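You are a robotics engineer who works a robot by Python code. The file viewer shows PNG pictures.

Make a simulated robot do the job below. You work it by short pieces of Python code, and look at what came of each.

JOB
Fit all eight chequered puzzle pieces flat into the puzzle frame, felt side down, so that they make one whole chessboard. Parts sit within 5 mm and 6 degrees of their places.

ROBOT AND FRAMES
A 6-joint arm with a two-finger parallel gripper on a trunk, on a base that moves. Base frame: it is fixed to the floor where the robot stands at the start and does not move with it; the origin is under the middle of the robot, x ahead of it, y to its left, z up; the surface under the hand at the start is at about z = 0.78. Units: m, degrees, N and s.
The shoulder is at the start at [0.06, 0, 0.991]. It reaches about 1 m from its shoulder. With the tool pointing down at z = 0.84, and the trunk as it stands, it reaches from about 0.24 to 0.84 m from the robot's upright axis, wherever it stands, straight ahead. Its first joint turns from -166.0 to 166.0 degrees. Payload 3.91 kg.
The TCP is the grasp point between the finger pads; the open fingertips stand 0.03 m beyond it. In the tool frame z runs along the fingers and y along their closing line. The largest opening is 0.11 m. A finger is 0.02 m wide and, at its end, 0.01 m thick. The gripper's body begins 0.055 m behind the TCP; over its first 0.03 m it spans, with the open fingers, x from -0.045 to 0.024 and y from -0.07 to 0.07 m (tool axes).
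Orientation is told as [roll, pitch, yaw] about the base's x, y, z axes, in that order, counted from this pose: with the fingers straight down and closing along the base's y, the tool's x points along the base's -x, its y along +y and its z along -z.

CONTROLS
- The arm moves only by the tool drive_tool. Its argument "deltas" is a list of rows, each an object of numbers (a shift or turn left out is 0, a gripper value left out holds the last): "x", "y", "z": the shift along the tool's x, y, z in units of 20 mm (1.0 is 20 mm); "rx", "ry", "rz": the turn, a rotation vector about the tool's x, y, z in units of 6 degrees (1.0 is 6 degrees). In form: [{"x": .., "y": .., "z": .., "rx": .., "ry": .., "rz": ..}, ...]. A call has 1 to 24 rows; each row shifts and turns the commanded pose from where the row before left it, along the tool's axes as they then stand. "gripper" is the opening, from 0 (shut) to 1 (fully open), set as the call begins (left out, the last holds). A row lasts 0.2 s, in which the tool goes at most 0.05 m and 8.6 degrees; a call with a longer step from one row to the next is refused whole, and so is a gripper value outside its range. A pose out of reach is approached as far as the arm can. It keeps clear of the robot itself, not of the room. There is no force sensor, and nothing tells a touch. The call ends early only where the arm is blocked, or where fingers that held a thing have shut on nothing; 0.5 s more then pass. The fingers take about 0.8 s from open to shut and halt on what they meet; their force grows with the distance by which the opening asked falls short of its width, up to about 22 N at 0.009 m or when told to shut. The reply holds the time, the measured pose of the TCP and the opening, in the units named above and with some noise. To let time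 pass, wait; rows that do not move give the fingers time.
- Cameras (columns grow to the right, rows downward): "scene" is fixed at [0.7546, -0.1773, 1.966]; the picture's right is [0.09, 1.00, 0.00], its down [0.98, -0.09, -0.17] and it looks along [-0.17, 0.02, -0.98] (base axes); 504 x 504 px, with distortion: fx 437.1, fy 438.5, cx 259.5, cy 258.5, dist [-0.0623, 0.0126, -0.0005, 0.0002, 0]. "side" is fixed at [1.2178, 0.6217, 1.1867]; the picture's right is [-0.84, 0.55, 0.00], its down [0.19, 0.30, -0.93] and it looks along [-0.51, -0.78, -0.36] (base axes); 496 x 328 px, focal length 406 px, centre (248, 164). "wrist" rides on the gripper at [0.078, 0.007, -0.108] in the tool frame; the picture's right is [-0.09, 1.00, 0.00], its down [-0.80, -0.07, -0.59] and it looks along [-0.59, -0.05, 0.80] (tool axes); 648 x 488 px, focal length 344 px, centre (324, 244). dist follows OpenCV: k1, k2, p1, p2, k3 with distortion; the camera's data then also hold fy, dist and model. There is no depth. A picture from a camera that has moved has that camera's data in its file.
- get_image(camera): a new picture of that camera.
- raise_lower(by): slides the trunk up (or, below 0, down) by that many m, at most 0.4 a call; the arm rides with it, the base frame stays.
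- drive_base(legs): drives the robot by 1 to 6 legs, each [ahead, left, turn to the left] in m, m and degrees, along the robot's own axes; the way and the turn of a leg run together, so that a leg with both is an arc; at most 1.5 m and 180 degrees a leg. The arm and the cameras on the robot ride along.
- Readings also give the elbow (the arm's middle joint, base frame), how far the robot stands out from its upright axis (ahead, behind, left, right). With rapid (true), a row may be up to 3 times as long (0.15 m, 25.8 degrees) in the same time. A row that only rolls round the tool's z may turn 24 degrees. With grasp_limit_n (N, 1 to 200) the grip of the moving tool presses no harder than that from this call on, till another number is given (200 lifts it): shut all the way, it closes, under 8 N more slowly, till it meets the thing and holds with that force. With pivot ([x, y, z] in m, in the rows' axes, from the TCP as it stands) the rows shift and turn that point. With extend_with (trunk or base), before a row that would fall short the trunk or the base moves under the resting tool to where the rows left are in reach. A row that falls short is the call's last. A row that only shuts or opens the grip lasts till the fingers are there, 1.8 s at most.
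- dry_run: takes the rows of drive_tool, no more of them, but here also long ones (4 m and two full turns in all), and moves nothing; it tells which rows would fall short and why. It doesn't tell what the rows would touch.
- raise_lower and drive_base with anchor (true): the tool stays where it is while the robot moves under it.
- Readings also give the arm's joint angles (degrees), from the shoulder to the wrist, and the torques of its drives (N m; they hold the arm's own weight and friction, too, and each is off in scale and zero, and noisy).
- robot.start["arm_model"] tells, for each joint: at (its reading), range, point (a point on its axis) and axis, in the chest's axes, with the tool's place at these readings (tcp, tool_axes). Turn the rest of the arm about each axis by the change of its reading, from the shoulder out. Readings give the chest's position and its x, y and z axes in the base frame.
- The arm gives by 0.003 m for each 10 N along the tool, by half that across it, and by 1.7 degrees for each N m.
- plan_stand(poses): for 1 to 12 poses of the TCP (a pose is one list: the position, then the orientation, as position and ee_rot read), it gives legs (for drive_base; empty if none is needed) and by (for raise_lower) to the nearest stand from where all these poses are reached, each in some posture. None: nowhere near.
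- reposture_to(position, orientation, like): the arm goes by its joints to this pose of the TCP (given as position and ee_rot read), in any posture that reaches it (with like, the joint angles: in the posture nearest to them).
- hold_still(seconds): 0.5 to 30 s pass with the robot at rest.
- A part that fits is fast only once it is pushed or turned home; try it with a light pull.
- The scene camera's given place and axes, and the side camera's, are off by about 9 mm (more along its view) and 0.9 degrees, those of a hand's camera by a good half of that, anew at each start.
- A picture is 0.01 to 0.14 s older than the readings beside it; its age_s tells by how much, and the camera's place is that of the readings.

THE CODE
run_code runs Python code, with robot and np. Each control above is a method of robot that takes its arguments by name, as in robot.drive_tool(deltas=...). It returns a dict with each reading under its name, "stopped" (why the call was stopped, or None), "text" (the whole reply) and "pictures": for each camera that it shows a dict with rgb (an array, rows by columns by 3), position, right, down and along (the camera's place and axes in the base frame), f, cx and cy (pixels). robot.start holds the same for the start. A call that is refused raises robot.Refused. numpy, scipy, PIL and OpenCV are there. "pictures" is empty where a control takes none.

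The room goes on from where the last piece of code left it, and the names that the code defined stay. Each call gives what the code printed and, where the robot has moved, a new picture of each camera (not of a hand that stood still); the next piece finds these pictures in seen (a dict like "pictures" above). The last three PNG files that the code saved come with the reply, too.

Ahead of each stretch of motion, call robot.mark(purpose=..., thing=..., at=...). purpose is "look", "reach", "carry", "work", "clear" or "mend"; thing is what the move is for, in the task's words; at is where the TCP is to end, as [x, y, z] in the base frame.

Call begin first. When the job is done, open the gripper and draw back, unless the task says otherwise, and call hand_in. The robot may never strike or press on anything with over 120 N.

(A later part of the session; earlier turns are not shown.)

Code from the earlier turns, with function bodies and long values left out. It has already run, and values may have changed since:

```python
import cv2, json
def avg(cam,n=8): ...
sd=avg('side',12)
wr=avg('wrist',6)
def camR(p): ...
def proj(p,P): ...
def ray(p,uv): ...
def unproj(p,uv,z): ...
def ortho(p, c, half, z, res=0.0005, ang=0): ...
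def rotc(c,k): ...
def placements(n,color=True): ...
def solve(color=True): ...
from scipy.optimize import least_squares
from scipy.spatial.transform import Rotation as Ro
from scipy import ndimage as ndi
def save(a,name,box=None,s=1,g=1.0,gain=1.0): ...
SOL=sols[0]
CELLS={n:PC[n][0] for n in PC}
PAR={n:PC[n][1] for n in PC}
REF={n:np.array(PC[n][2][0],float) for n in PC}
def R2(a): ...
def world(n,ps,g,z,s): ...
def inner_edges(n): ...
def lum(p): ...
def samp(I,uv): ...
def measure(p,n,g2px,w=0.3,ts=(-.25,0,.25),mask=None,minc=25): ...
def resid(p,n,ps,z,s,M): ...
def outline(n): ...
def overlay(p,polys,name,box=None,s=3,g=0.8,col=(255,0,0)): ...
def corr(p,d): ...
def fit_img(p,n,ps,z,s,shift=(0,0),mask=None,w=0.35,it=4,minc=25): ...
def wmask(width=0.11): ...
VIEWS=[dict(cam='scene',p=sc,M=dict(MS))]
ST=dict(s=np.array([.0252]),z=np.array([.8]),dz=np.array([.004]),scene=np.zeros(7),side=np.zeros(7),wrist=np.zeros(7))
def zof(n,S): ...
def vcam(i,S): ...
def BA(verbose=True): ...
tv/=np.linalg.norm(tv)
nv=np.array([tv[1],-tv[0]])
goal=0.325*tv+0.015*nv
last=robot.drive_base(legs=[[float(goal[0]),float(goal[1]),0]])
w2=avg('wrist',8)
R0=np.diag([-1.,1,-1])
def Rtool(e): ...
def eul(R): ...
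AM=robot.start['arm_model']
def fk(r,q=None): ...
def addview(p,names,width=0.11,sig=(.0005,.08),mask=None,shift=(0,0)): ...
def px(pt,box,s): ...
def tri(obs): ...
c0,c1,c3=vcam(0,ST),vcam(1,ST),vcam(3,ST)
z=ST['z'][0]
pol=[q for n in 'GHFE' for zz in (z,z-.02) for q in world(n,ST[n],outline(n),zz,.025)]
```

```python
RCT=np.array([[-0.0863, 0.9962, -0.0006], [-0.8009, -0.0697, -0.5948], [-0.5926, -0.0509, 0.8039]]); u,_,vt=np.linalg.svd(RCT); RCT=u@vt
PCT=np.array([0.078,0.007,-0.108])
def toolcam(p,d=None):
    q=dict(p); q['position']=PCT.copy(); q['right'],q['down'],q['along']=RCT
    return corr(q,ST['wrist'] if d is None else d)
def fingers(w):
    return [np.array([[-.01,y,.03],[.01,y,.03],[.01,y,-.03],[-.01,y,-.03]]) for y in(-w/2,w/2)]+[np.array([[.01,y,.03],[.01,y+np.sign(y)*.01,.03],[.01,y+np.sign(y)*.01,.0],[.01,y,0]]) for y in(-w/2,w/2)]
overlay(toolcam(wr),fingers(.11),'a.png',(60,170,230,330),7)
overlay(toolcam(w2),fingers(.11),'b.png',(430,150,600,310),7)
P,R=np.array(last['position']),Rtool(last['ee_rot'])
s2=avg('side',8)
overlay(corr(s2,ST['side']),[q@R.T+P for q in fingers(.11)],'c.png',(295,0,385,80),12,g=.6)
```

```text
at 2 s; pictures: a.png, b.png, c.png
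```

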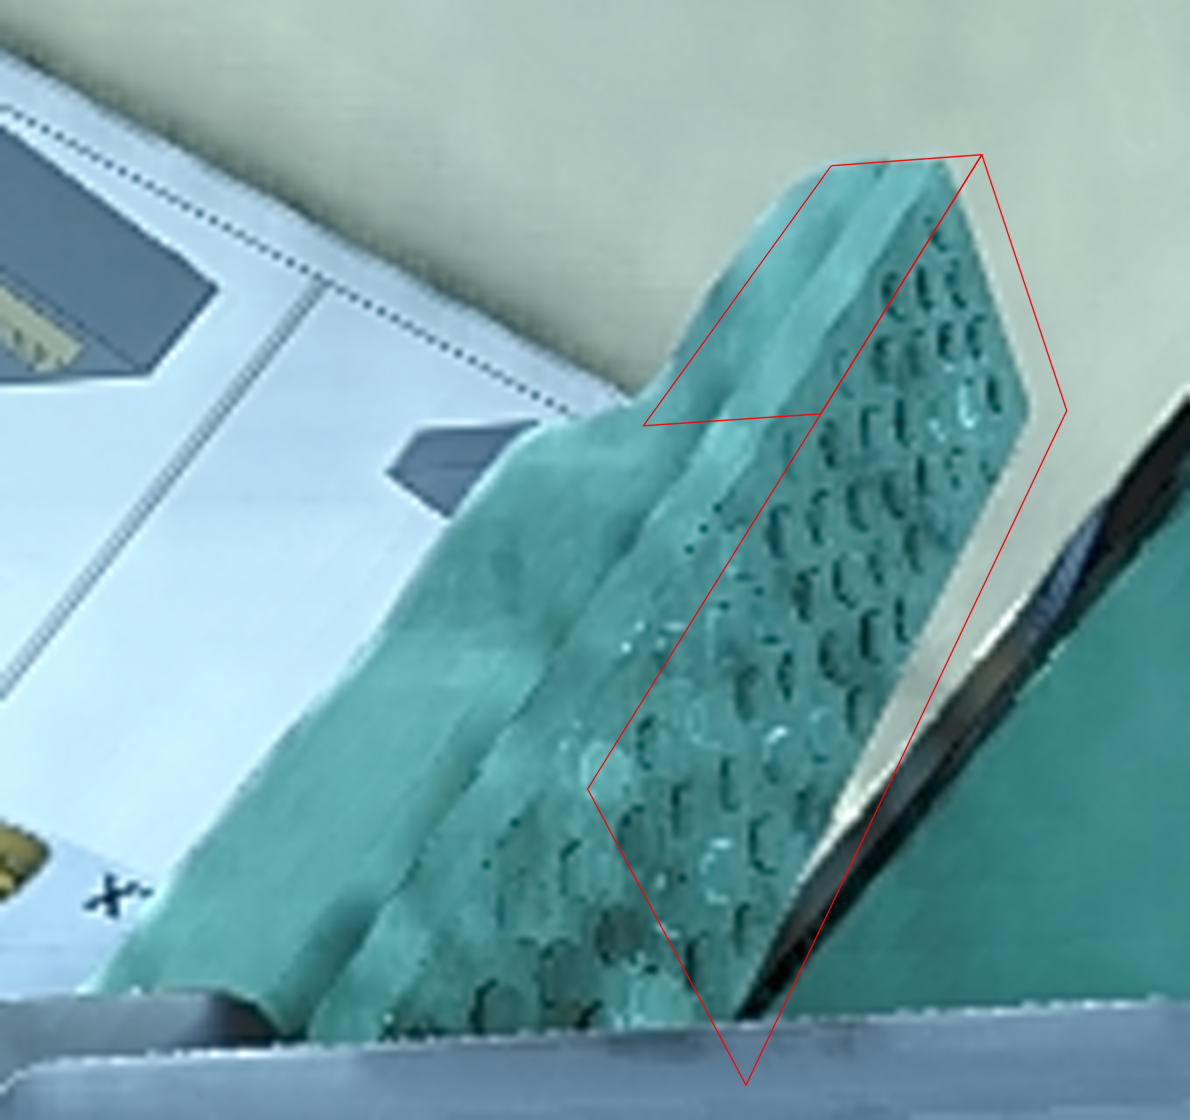

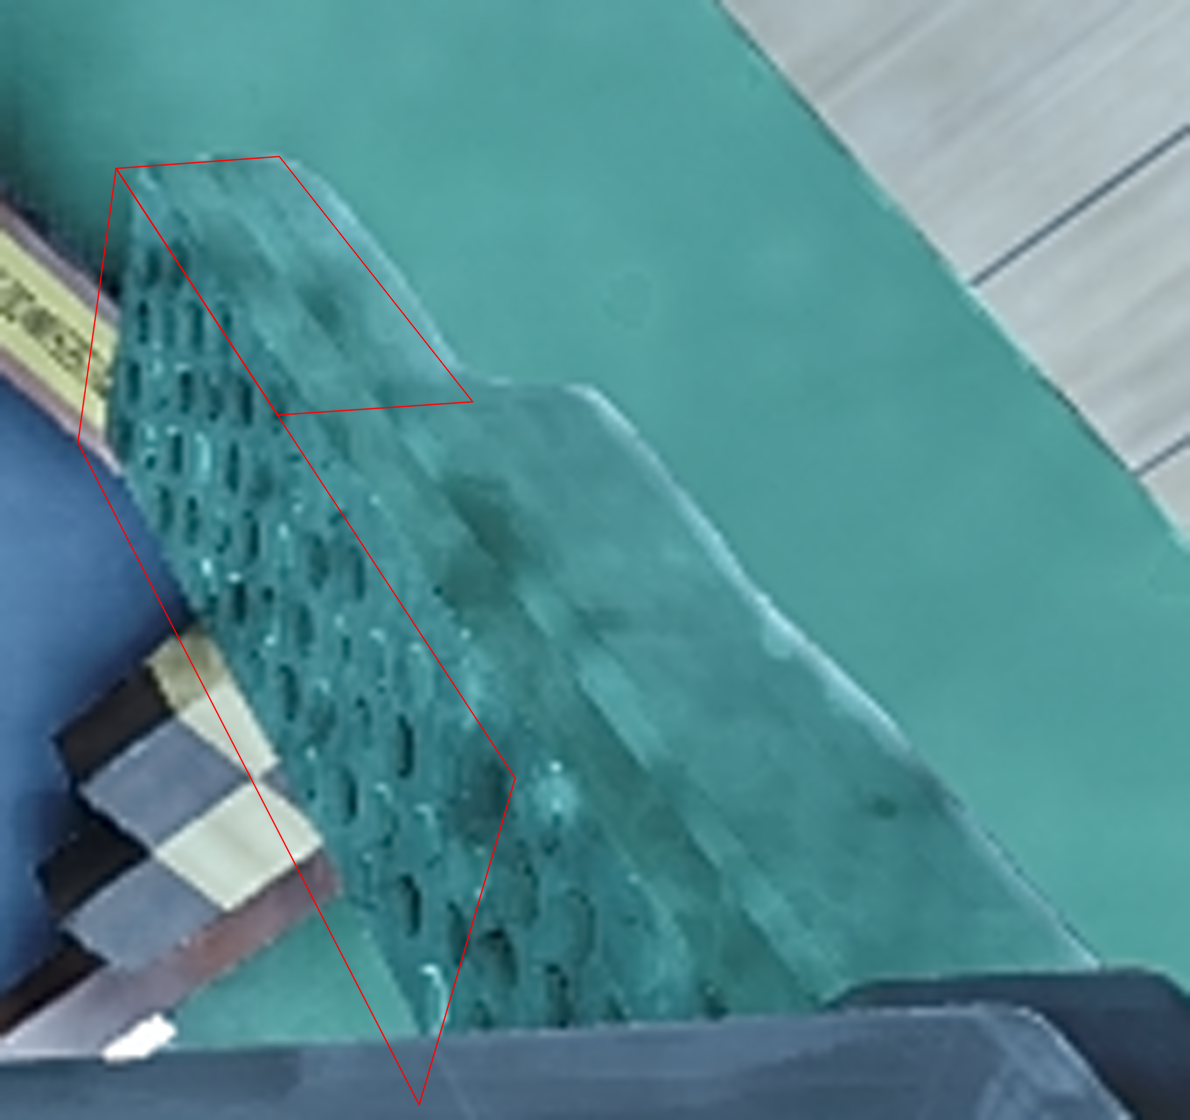

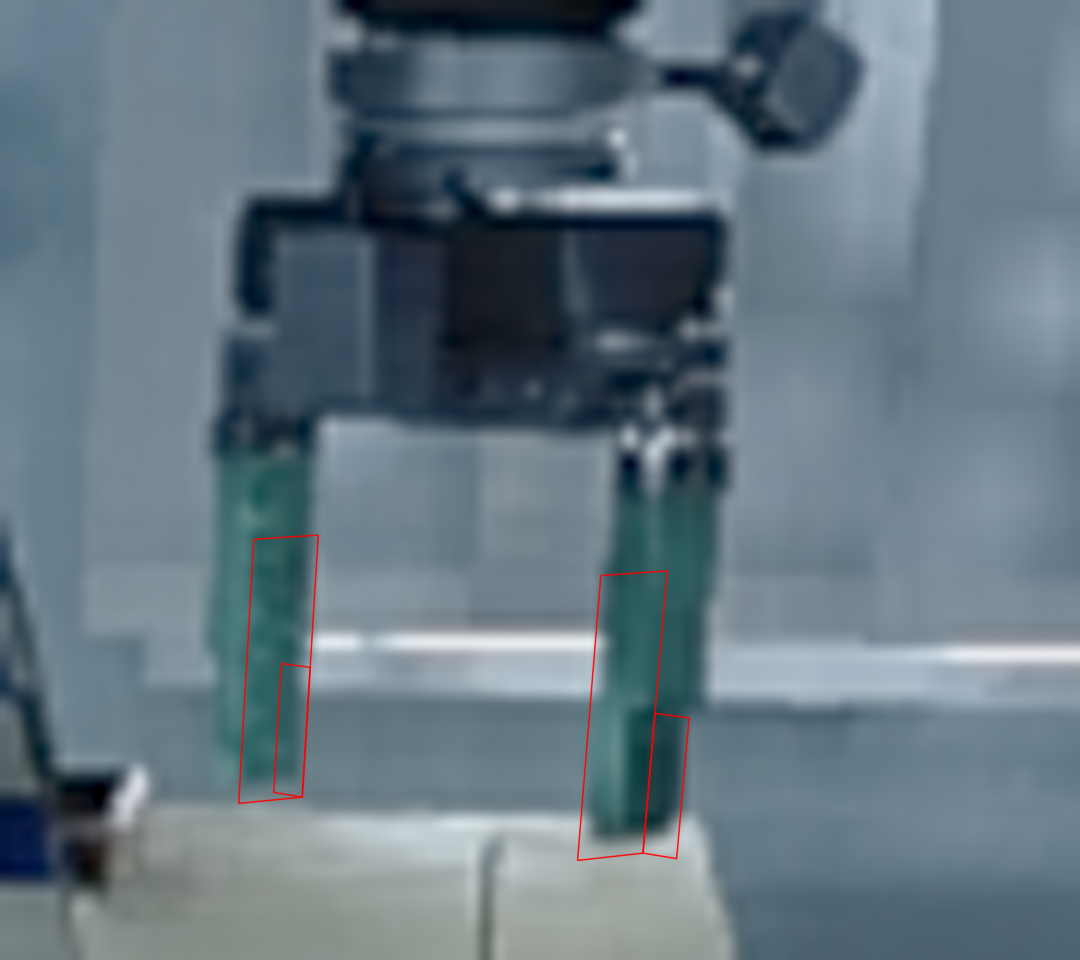

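```python
FING=[(0.11,np.array([px((943,158),(60,170),7),px((1030,412),(60,170),7),px((137,168),(430,150),7),px((106,442),(430,150),7)]))]
ST['fing']=np.zeros(4)
def fing_pts(w,d): 
    h=w/2+d[0]; a=.01+d[1]; return np.array([[a,-h,0],[-a,-h,0],[a,h,0],[-a,h,0]])+[d[2],0,.03+d[3]]
EXTRA=[]
def ex_f(S):
    q=toolcam(wr,S['wrist']); return np.concatenate([((proj(q,fing_pts(w,S['fing']))-uv)/.6).ravel() for w,uv in FING]+[S['fing']/[.0004,.0007,.0005,.0005]])
EXTRA.append(ex_f)
def BA(verbose=True):
    for i,v in enumerate(VIEWS):
        if v['cam']=='wrist': ST.setdefault('v%d'%i,np.zeros(6))
    keys=list(ST); ix=np.cumsum([0]+[len(ST[k]) for k in keys])
    un=lambda x:{k:x[ix[i]:ix[i+1]] for i,k in enumerate(keys)}
    def sc_(k): return {1:[.001],3:[.001,.001,.3],4:[.001]*4,6:[.001]*3+[.1]*3,7:[.001]*3+[.1]*4}[len(ST[k])]
    cache={}
    def f(x,info=False):
        S=un(x); r=[]
        for i,v in enumerate(VIEWS):
            key=np.concatenate([S[k] for k in ['s','z','dz',v['cam'],'v%d'%i,'rim','frame',*v['M']] if k in S]).tobytes()
            if (i,key) in cache and not info: r+=cache[i,key]; continue
            q=vcam(i,S); sg=dict(scene=.15,side=.3,wrist=.3)[v['cam']]; rr=[]
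            for n,M in v['M'].items():
                e=resid(q,n[0],S[n],zof(n,S),S['s'][0],M)-S[v['cam']][6]; rr.append(e/sg/(1+(e/sg/2)**2)**.25)
                if info and (i>=len(VIEWS)-2 or np.sqrt((e**2).mean())>.3): print('%d%s:%.2f'%(i,n,np.sqrt((e**2).mean())),end=' ')
            if 'E' in v:
                e=frame_res(q,S,v['E']); rr.append(e/.6/(1+(e/1.0)**2)**.25)
                if info: print('%dframe:%.2f'%(i,np.sqrt((e**2).mean())),end=' ')
            if v['cam']=='wrist': rr.append(S['v%d'%i]/np.repeat(v.get('sig',(.0005,.08)),3))
            cache[i,key]=rr; r+=rr
        for c,a,b in(('scene',.006,.55),('side',.006,.55),('wrist',.0035,.33)): r.append(S[c]/np.r_[a,a,a*1.5,b,b,b,.5])
        r.append((S['dz']-.004)/.003); r.append((S['z']-.8)/.01)
        return np.concatenate(r+[e(S) for e in EXTRA])
    r=least_squares(f,np.concatenate([ST[k] for k in keys]),x_scale=np.concatenate([sc_(k) for k in keys]),max_nfev=12,xtol=1e-7,ftol=1e-5)
    ST.update(un(r.x)); sd_=un(np.sqrt(np.diag(np.linalg.pinv(r.jac.T@r.jac,rcond=1e-18))))
    if verbose:
        f(r.x,True); print('\ncost',round(r.cost,1),len(r.fun))
        for k in keys:
            if verbose is True or k in verbose: print(k,np.round(ST[k],5 if k=='s' else 4),np.round(sd_[k],5 if k=='s' else 4))
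BA(['s','z','dz','wrist','fing','G','X'])
# grip: board cell coords of the grip centre, width in cells, tool yaw relative to the board
GRIP=dict(G=((6.5,3.8),2,-90),A=((4,6),3,-180),H=((1.1,6.5),2,-180),F=((3,2.95),1,-90),C=((1,1.97),3,-90),D=((1,1.03),3,-90),B=((6,0.85),3,-90),E=((4,1.97),3,-90))
def to_local(n,b):
    k,dx,dy=SOL[n][:3]; return R2(-90*k)@(np.array(b,float)-[dx,dy])
def wrap(a): return (a+180)%360-180
def pick_pose(n):
    b,w,y=GRIP[n]; return world(n,ST[n],to_local(n,b),ST['z'][0],ST['s'][0]), wrap(ST[n][2]-90*SOL[n][0]+y)
def place_pose(n):
    b,w,y=GRIP[n]; return world('X',ST['X'],b,zof('X',ST),ST['s'][0]), wrap(ST['X'][2]+y)
SH=np.array(last['chest position'][:2])+[.06,0]
def j7(P,yaw): return wrap(np.degrees(np.arctan2(P[1]-SH[1],P[0]-SH[0]))-yaw)
poses=[]
for n in GRIP:
    (a,ya),(b,yb)=pick_pose(n),place_pose(n)
    print(n,a.round(3),round(ya),round(j7(a,ya)),np.linalg.norm(a[:2]-SH).round(3),'->',b.round(3),round(yb),round(j7(b,yb)))
    poses.append([a[0],a[1],a[2]+.025,0,0,ya])
print(robot.plan_stand(poses=[[float(x) for x in p] for p in poses])['text'])
def tcp_from(p):
    R=camR(p); u,_,vt=np.linalg.svd(R); Rt=(u@vt).T@RCT; return p['position']-Rt@PCT,Rt
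def now():
    return tcp_from(robot.get_image(camera='wrist')['pictures']['wrist'])
def rows_from(P,R,way):
    rows=[]
    for Q,S in way:
        d=R.T@(Q-P)/.02; r=np.degrees(Ro.from_matrix(R.T@S).as_rotvec())/6
        rows.append({k:float(v) for k,v in zip(('x','y','z','rx','ry','rz'),np.r_[d,r])}); P,R=Q,S
    return rows
def path(P,R,Q,e,up=0.0,dn=0.0,v=.046,w=8.3,delay=0.0):
    e0=eul(R); e1=np.array(e,float)
    rad=lambda X:np.degrees(np.arctan2(X[1]-SH[1],X[0]-SH[0]))
    e0[2]=rad(P)-j7(P,e0[2]); e1[2]=rad(Q)-j7(Q,e1[2])
    s=np.linspace(0,1,801)[:,None]; ss=lambda x:x*x*(3-2*x)
    h=ss(np.clip((s-delay)/(1-delay),0,1))
    X=P+(Q-P)*h; X[:,2:]=(1-s)**3*P[2]+3*s*(1-s)**2*(P[2]+up)+3*s*s*(1-s)*(Q[2]+dn)+s**3*Q[2]
    E=e0+(e1-e0)*h
    c=np.r_[0,np.cumsum(np.maximum(np.linalg.norm(np.diff(X,axis=0),axis=1)/v,np.linalg.norm(np.diff(E,axis=0),axis=1)/w)+1e-9)]
    for N in range(2,60):
        k=np.arange(N); sp=np.minimum(1,np.minimum(.4*(k+1),.36*(N-k)))
        if sp.sum()>=c[-1]: break
    t=np.cumsum(sp)/sp.sum()*c[-1]
    return [(np.array([np.interp(u,c,X[:,i]) for i in range(3)]),Rtool([np.interp(u,c,E[:,i]) for i in range(3)])) for u in t]
P,R=now(); a,ya=pick_pose('G'); way=path(P,R,a+[0,0,.03+.035],[0,0,ya],0,.08)
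print(len(way)); print(robot.dry_run(deltas=rows_from(P,R,way))['text'])
for Q,S in way: print(Q.round(3),eul(S).round(1))
```

```text
2B:0.07 3B:0.06 3C:0.09 3D:0.09 3X:0.04 
cost 44.2 462
s [0.02498] [0.00013]
z [0.7983] [0.0022]
dz [0.0051] [0.0009]
wrist [ 0.001  -0.0007  0.0035 -0.0325 -0.041  -0.3678 -0.172 ] [0.0005 0.0006 0.0012 0.1428 0.1495 0.1065 0.0306]
G [ 0.9344  0.198  55.8832] [0.0031 0.0025 0.3023]
X [ 0.6587 -0.1343 45.6873] [0.002  0.001  0.4756]
fing [ 0.0002 -0.0004  0.     -0.0001] [0.0004 0.0002 0.0005 0.0005]
G [0.945 0.206 0.798] -34 32 0.647 -> [ 0.706 -0.075  0.803] -44 8
A [ 0.325 -0.274  0.798] 36 -123 0.499 -> [ 0.623 -0.082  0.803] -134 91
H [0.985 0.036 0.798] 18 -33 0.712 -> [ 0.563 -0.125  0.803] -134 81
F [0.786 0.115 0.798] -171 158 0.499 -> [ 0.66  -0.153  0.803] -44 -2
C [ 0.512 -0.336  0.798] 11 -80 0.599 -> [ 0.642 -0.206  0.803] -44 -7
D [ 0.518 -0.464  0.798] -40 -33 0.723 -> [ 0.659 -0.222  0.803] -44 -7
B [ 0.359 -0.448  0.798] 12 -97 0.674 -> [ 0.75  -0.136  0.803] -44 6
E [ 0.923 -0.202  0.798] 83 -118 0.756 -> [ 0.695 -0.152  0.803] -44 1
legs: [[0.15, -0.075, 0.0]]
by: 0.1
18
every row is in reach
[ 0.436 -0.195  1.059] [ 0.1  0.  -0.7]
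[ 0.463 -0.174  1.053] [ 0.1  0.  -2.5]
[ 0.496 -0.147  1.045] [ 0.1  0.  -4.6]
[ 0.529 -0.121  1.036] [ 0.1  0.  -6.8]
[ 0.563 -0.095  1.027] [ 0.1  0.  -9. ]
[ 0.596 -0.069  1.018] [  0.1   0.  -11.2]
[ 0.629 -0.043  1.009] [  0.1   0.  -13.4]
[ 0.662 -0.017  0.999] [  0.1   0.  -15.5]
[0.695 0.009 0.989] [  0.1   0.  -17.7]
[0.728 0.035 0.979] [  0.1   0.  -19.9]
[0.761 0.061 0.968] [  0.   0. -22.]
[0.794 0.087 0.956] [  0.    0.  -24.2]
[0.827 0.112 0.944] [  0.    0.  -26.3]
[0.859 0.138 0.93 ] [  0.    0.  -28.4]
[0.891 0.163 0.915] [  0.    0.  -30.5]
[0.921 0.187 0.896] [  0.    0.  -32.5]
[0.941 0.202 0.877] [  0.    0.  -33.8]
[0.945 0.206 0.863] [  0.    0.  -34.1]
at 2 s; pictures: scene, wrist, side
```

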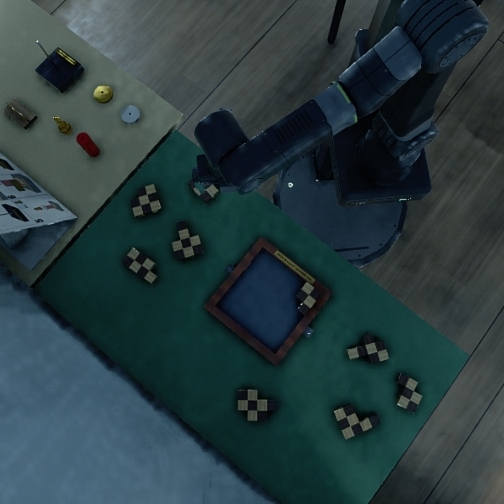

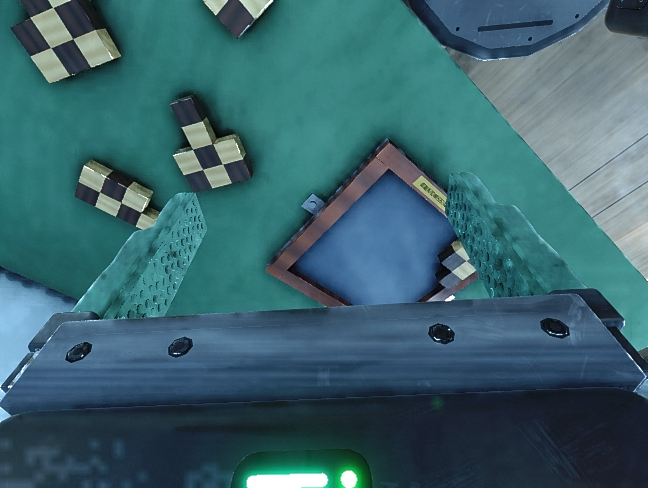

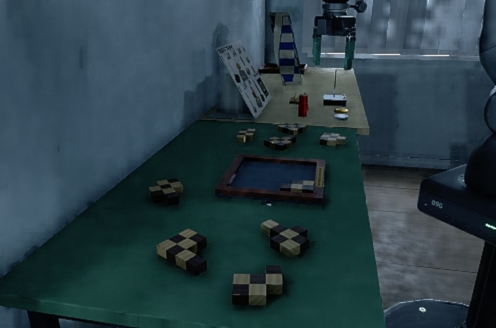

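```python
P,R=now()
for n in GRIP:
    a,ya=pick_pose(n)
    way=path(P,R,a+[0,0,.08],[0,0,ya],0,.08,v=.15,w=25)+[(a+[0,0,.018],Rtool([0,0,ya]))]
    print(n,len(way),robot.dry_run(deltas=rows_from(P,R,way))['text'], '|', robot.plan_stand(poses=[[float(x) for x in [a[0],a[1],a[2]+.02,0,0,ya]]])['text'].replace('\n',' '))
```

```text
G 8 every row is in reach | legs: [[0.075, 0.0, 0.0]] by: 0.0
A 5 every row is in reach | legs: [] by: 0.0
H 8 every row is in reach | legs: [[0.075, 0.0, 0.0]] by: 0.0
F 10 every row is in reach | legs: [] by: 0.0
C 5 every row is in reach | legs: [] by: 0.0
D 5 every row is in reach | legs: [[-0.075, -0.15, 0.0]] by: 0.0
B 5 every row is in reach | legs: [[0.0, -0.075, 0.0]] by: 0.0
E 7 every row is in reach | legs: [[0.075, -0.15, 0.0]] by: 0.1
at 2 s; pictures: scene, wrist, side
```

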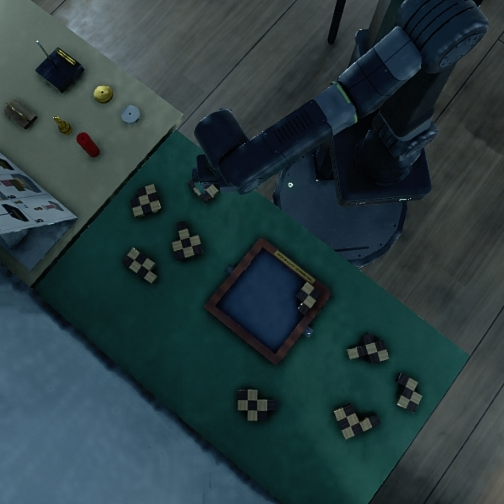

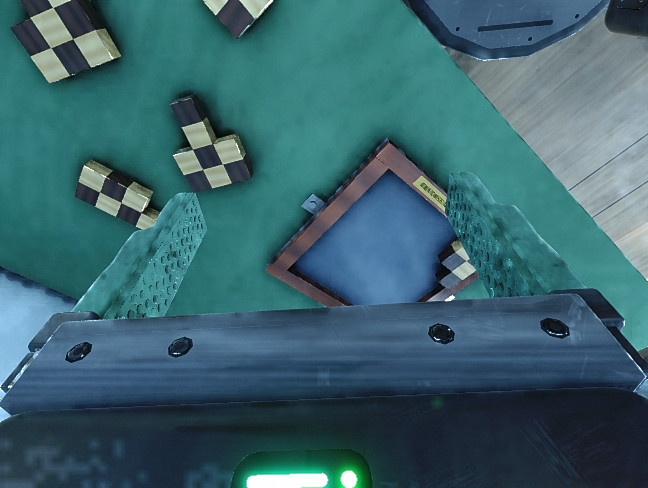

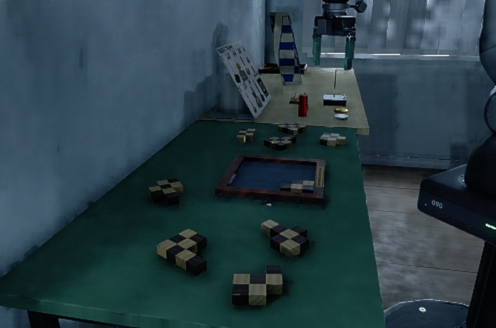

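```python
LOG=[]
CMD=list(now())
def run(way,grip=None,**kw):
    global last
    rows=rows_from(CMD[0],CMD[1],way)
    if grip is not None: kw['gripper']=float(grip/.11)
    last=robot.drive_tool(deltas=rows,**kw)
    CMD[:]=way[-1]; P,R=now(); LOG.append((tuple(CMD),(P,R),{k:v for k,v in last.items() if k!='pictures'}))
    Pf,Rf=fk(last)
    print('rows',len(rows),'stopped',last['stopped'],'t',last['time'],'w',last['grip_width'],'cmd',CMD[0].round(4),eul(CMD[1]).round(2))
    print('  cam-cmd',((P-CMD[0])*1000).round(2),wrap(eul(R)-eul(CMD[1])).round(2),'read-cmd',((last['position']-CMD[0])*1000).round(2),wrap(last['ee_rot']-eul(CMD[1])).round(2),'fk-cmd',((Pf-CMD[0])*1000).round(2),wrap(eul(Rf)-eul(CMD[1])).round(2))
    print('  q',last['joint angles'],'tau',last['joint torques'],'chest',last['chest position'])
    return last
a,ya=pick_pose('G')
robot.mark(purpose='reach',thing='chequered puzzle piece (six squares)',at=[float(x) for x in a+[0,0,.023]])
run(path(*CMD,a+[0,0,.03+.025],[0,0,ya],0,.08),grip=.074)
w=avg('wrist',8); s_=avg('side',8)
```

```text
rows 18 stopped None t 6.8 w 0.074 cmd [0.9455 0.2056 0.8533] [  0.     0.   -34.12]
  cam-cmd [ 0.31  1.02 -0.06] [0.02 0.02 0.08] read-cmd [ 0.21 -0.07 -0.13] [0.1  0.   0.22] fk-cmd [-0.49  1.4  -0.84] [-0.06 -0.03  0.18]
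  q [-3.7, 58.2, 0.0, 57.4, 0.0, 64.3, 37.9] tau [-0.53, -25.08, 0.99, -6.12, -0.7, -0.16, -0.18] chest [0.2397, 0.2261, 0.9902]
at 7 s; pictures: scene, wrist, side
```

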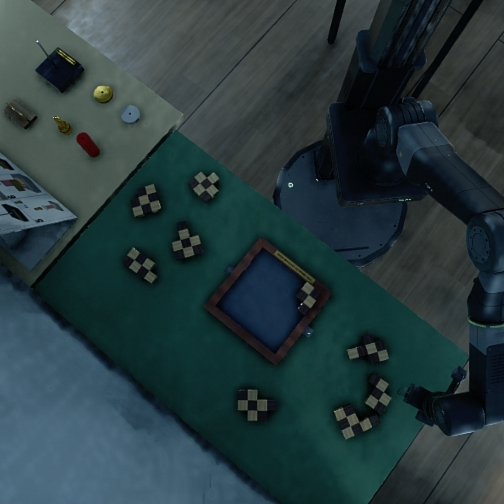

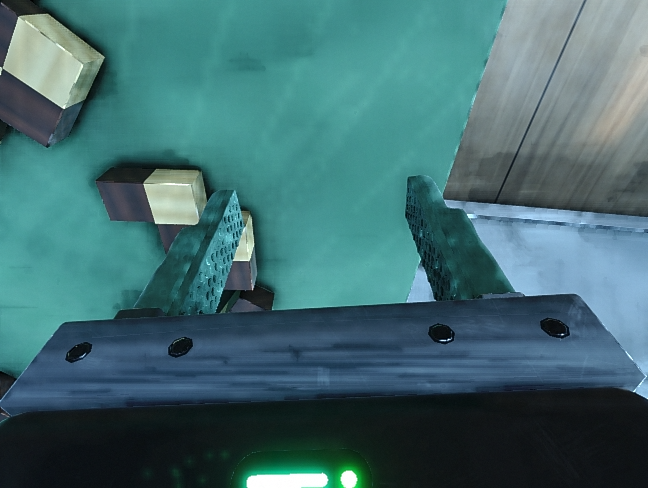

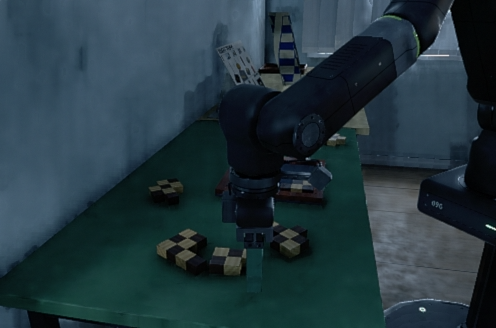

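```python
sc2=avg('scene',10); c0=corr(sc2,ST['scene'])
for n in 'ABCDEFHX':
    ps,M,e=fit_img(c0,n,ST[n],zof(n,ST),ST['s'][0],w=.4); print(n,None if ps is None else ((ps-ST[n])*[1000,1000,1]).round(2),len(M),round(e,2))
def search(q,n,c,z,half=.12):
    res=.002; o=ortho(q,c,half+.08,z,res); I=o[...,0]; Gr=o[...,1]-o[...,0]
    light=np.clip((I-50)/50,0,1); dark=np.clip((25-Gr)/15,0,1)*(1-np.clip((I-40)/30,0,1))
    light=ndi.uniform_filter(light,7); dark=ndi.uniform_filter(dark,7)
    xs=np.arange(-half,half,res); X,Y=np.meshgrid(xs,xs); best=(-1,)
    for th in range(0,360,3):
        s=0
        for cell in CELLS[n]:
            d=R2(th)@((np.array(cell)-REF[n])*.025)
            s=s+ndi.map_coordinates(light if sum(cell)%2==PAR[n] else dark,[(half+.08-Y-d[1])/res,(X+d[0]+half+.08)/res],order=1)
        k=np.argmax(s)
        if s.flat[k]>best[0]: best=(s.flat[k],np.array([c[0]+X.flat[k],c[1]+Y.flat[k],th]))
    return best[0]/len(CELLS[n]),best[1]
scv,g0=search(c0,'G',ST['G'][:2],ST['z'][0]); print(scv,g0)
ps,M,e=fit_img(c0,'G',g0,ST['z'][0],ST['s'][0],w=.4); print(ps,ST['G'],len(M),e)
Gnew=ps
pol=list(world('G',ps,outline('G'),ST['z'][0],.025))+[q for n in 'FH' for q in world(n,ST[n],outline(n),ST['z'][0],.025)]
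overlay(corr(w,ST['wrist']),pol,'a.png',(0,0,648,400),2.2)
overlay(c0,pol,'b.png',(320,320,480,460),7,g=.6)
P,R=now()
overlay(corr(s_,ST['side']),pol+[q@R.T+P for q in fingers(.074)],'c.png',(145,200,325,310),8,g=.6)
```

```text
A [ 0.02 -0.04  0.02] 24 0.05
B [-0.01  0.   -0.26] 30 0.07
C [-0.03  0.01  0.03] 27 0.07
D [ 0.01 -0.07 -0.1 ] 24 0.05
E [ 0.01  0.   -0.09] 27 0.11
F [-0.04 -0.02 -0.04] 21 0.07
H [ 0.01  0.01 -0.05] 27 0.07
X [-0.1  -0.05 -0.06] 15 0.03
0.82245827 [ 0.92835035  0.12002933 51.        ]
[ 0.92664706  0.1189844  49.4453598 ] [ 0.93435035  0.19802933 55.88322296] 18 0.05846759530653871
at 7 s; pictures: a.png, b.png, c.png
```

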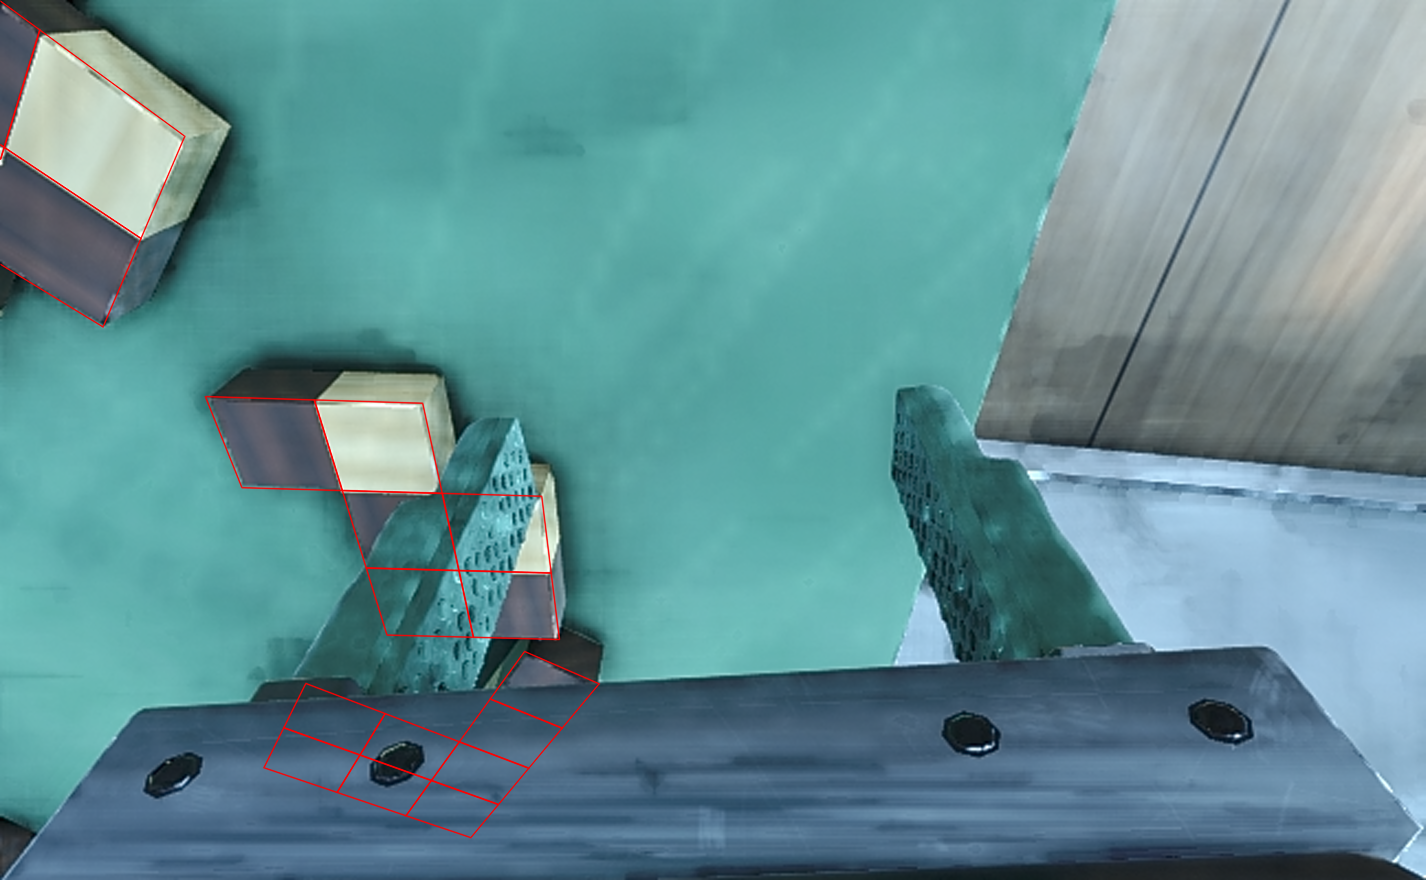

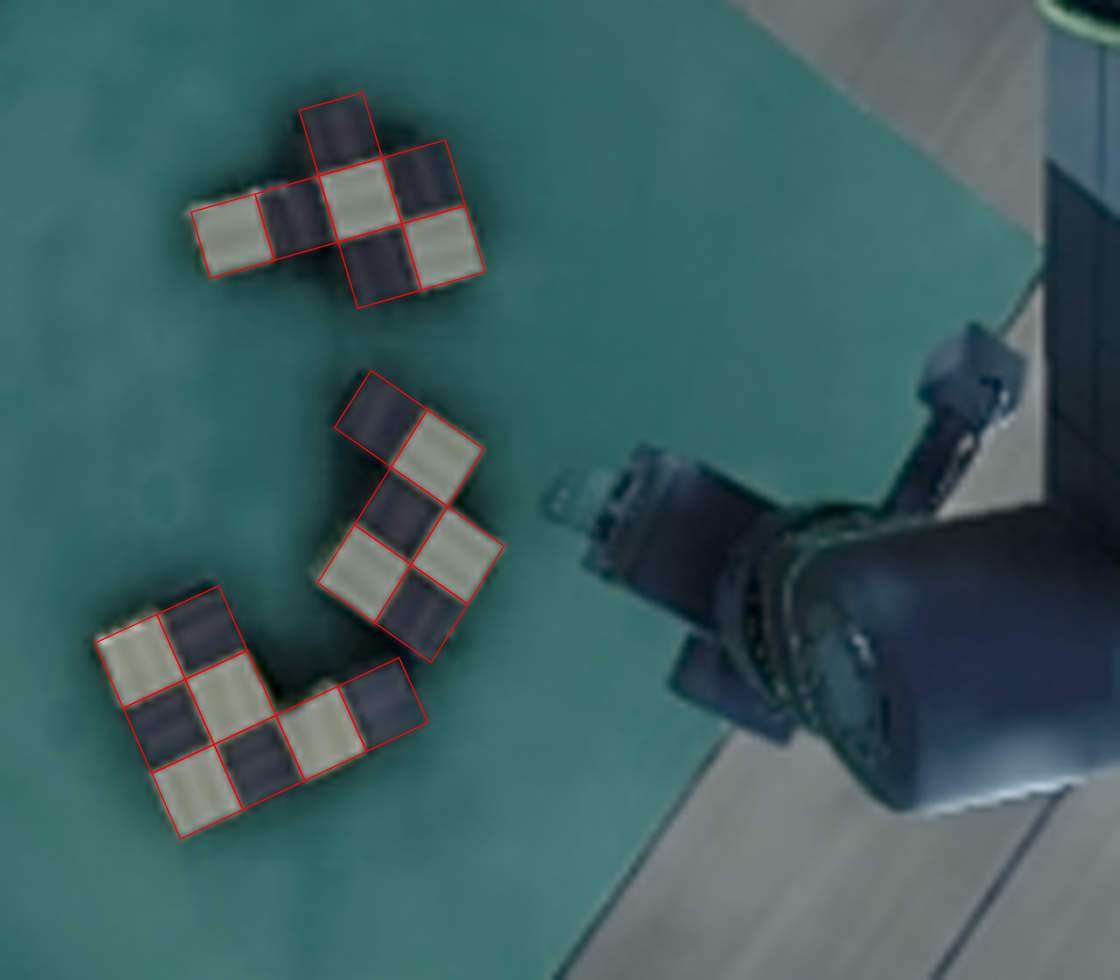

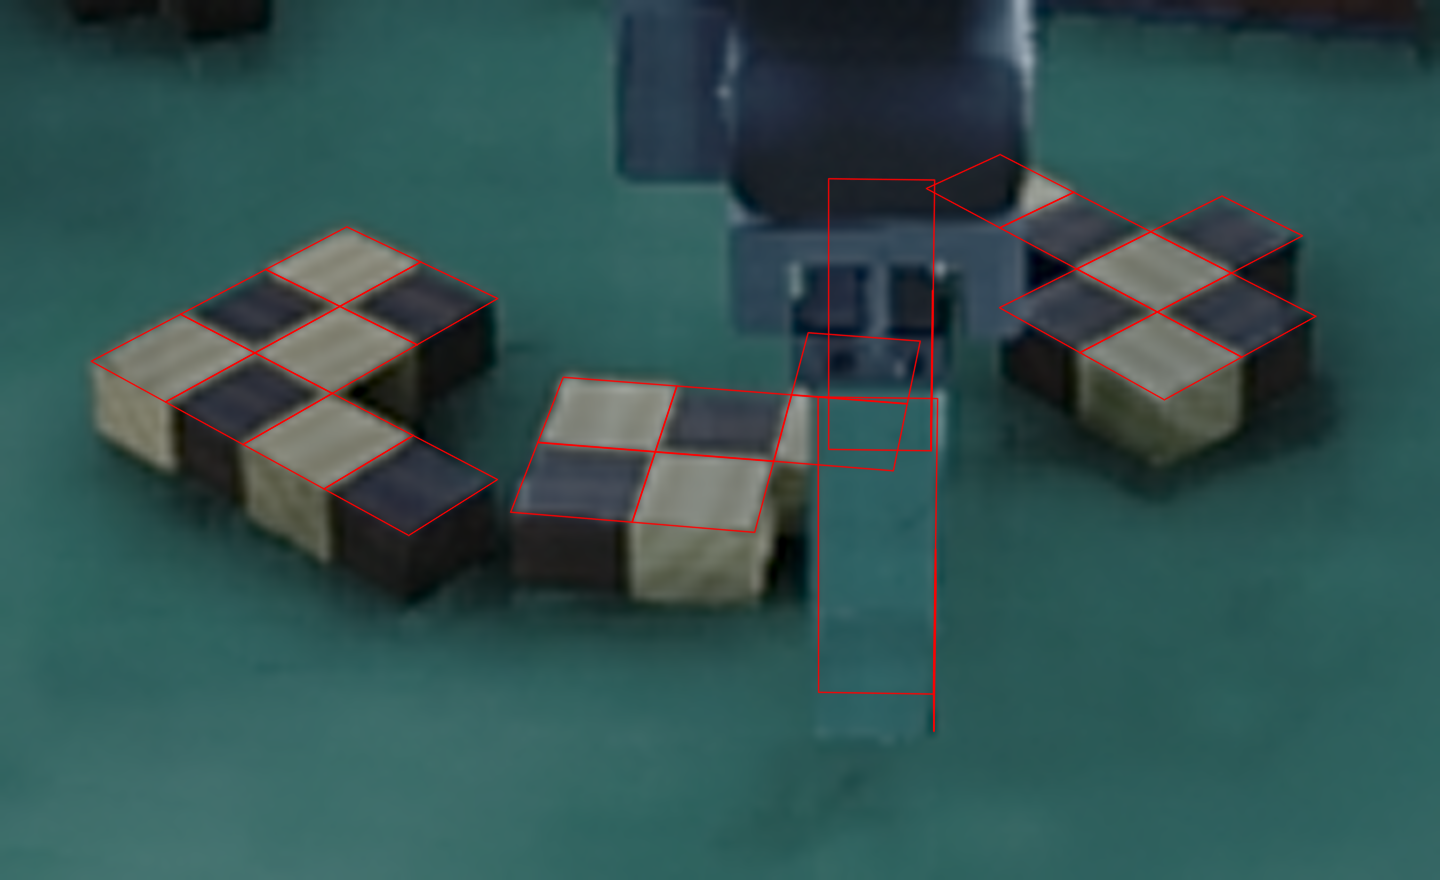

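```python
def zof(n,S): return S['z'][0]+(S['dz'][0] if (n=='X' or '_' in n) else 0)
def retire(n,new):
    ST[new]=ST[n].copy()
    for v in VIEWS:
        if n in v['M']: v['M'][new]=v['M'].pop(n)
retire('G','G0'); ST['G']=Gnew.copy()
VIEWS.append(dict(cam='scene',p=sc2,M={'G':M}))
FING.append((.074,np.array([px(q,(0,0),2.2) for q in((516,418),(536,497),(896,389),(890,473))])))
def wmask(width=0.11):
    m=np.zeros((488,648),np.uint8)
    cv2.fillPoly(m,[np.array([[0,330],[60,316],[590,288],[648,320],[648,488],[0,488]])],1)
    q=toolcam(wr)
    for sg in(-1,1):
        for z0,z1,t,hw in((.0308,.0,.0125,.0108),(.006,-.045,.0205,.0125),(-.04,-.055,.025,.013)):
            pts=np.array([[x,sg*(width/2+y),z] for x in(-hw,hw) for y in(-.001,t) for z in(z0,z1)])
            cv2.fillConvexPoly(m,cv2.convexHull(np.round(proj(q,pts)).astype(np.int32)),1)
    return m
addview(w,['G','F'],.074); BA(['s','z','dz','wrist','fing','G','X'])
a,ya=pick_pose('G')
robot.mark(purpose='reach',thing='chequered puzzle piece (six squares)',at=[float(x) for x in a+[0,0,.023]])
run(path(*CMD,a+[0,0,.03+.010],[0,0,ya],0,.02))
w=avg('wrist',8); i=addview(w,['G','F'],.074); BA(['s','z','dz','wrist','fing','G','X','v%d'%i,'v%d'%(i-1)])
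ww=dict(w); ww['rgb']=w['rgb']*(1-.3*wmask(.074))[...,None]
q=vcam(i,ST); q['rgb']=ww['rgb']
overlay(q,[x for n in 'GFH' for x in world(n,ST[n],outline(n),ST['z'][0],ST['s'][0])],'a.png',(0,0,648,400),2.2)
overlay(vcam(i,ST),[x for n in 'G' for x in world(n,ST[n],outline(n),ST['z'][0],ST['s'][0])],'b.png',(190,110,440,290),6)
```

```text
G None 2 9
F None 3 9
4G:0.07 
cost 47.2 494
s [0.02499] [0.00013]
z [0.7987] [0.0022]
dz [0.0051] [0.0008]
wrist [ 0.0011 -0.0005  0.003  -0.0218 -0.0559 -0.3453 -0.1718] [0.0004 0.0006 0.0011 0.1422 0.1458 0.0938 0.0306]
G [ 0.9265  0.1188 49.4814] [0.0031 0.0022 0.3371]
X [ 0.6585 -0.1343 45.6785] [0.002 0.001 0.474]
fing [ 0.0004 -0.0004  0.     -0.0001] [0.0003 0.0001 0.0005 0.0005]
rows 4 stopped None t 8.1 w 0.074 cmd [0.9384 0.125  0.8387] [  0.     0.   -40.52]
  cam-cmd [-0.62  1.49  0.71] [-0.37  0.04 -0.11] read-cmd [ 0.15  1.87 -0.68] [-0.3   0.1   0.02] fk-cmd [0.51 2.53 0.06] [-0.32  0.02  0.07]
  q [3.3, 59.5, 0.0, 57.3, -0.2, 63.3, 37.5] tau [-1.03, -25.2, 1.12, -5.99, -0.79, -0.18, -0.06] chest [0.2399, 0.2259, 0.9903]
G [-0.96  0.08 -0.31] 18 0.07
F None 2 9
6G:0.07 
cost 48.2 518
s [0.02497] [0.00006]
z [0.799] [0.0011]
dz [0.0051] [0.0008]
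wrist [ 0.0011 -0.0005  0.0031 -0.002  -0.0382 -0.3732 -0.177 ] [0.0004 0.0006 0.0011 0.1314 0.1226 0.085  0.0287]
G [ 0.9256  0.1189 49.2562] [0.0007 0.0007 0.155 ]
X [ 0.658  -0.1342 45.7163] [0.0012 0.0006 0.4626]
fing [ 0.0004 -0.0004  0.     -0.0001] [0.0003 0.0001 0.0005 0.0005]
v5 [-0.  0.  0.  0.  0.  0.] [0.0005 0.0005 0.0005 0.08   0.08   0.08  ]
v6 [ 0.      0.0001  0.0001 -0.0027  0.001  -0.0188] [0.0005 0.0005 0.0005 0.0784 0.079  0.078 ]
at 8 s; pictures: scene, wrist, side, a.png, b.png
```

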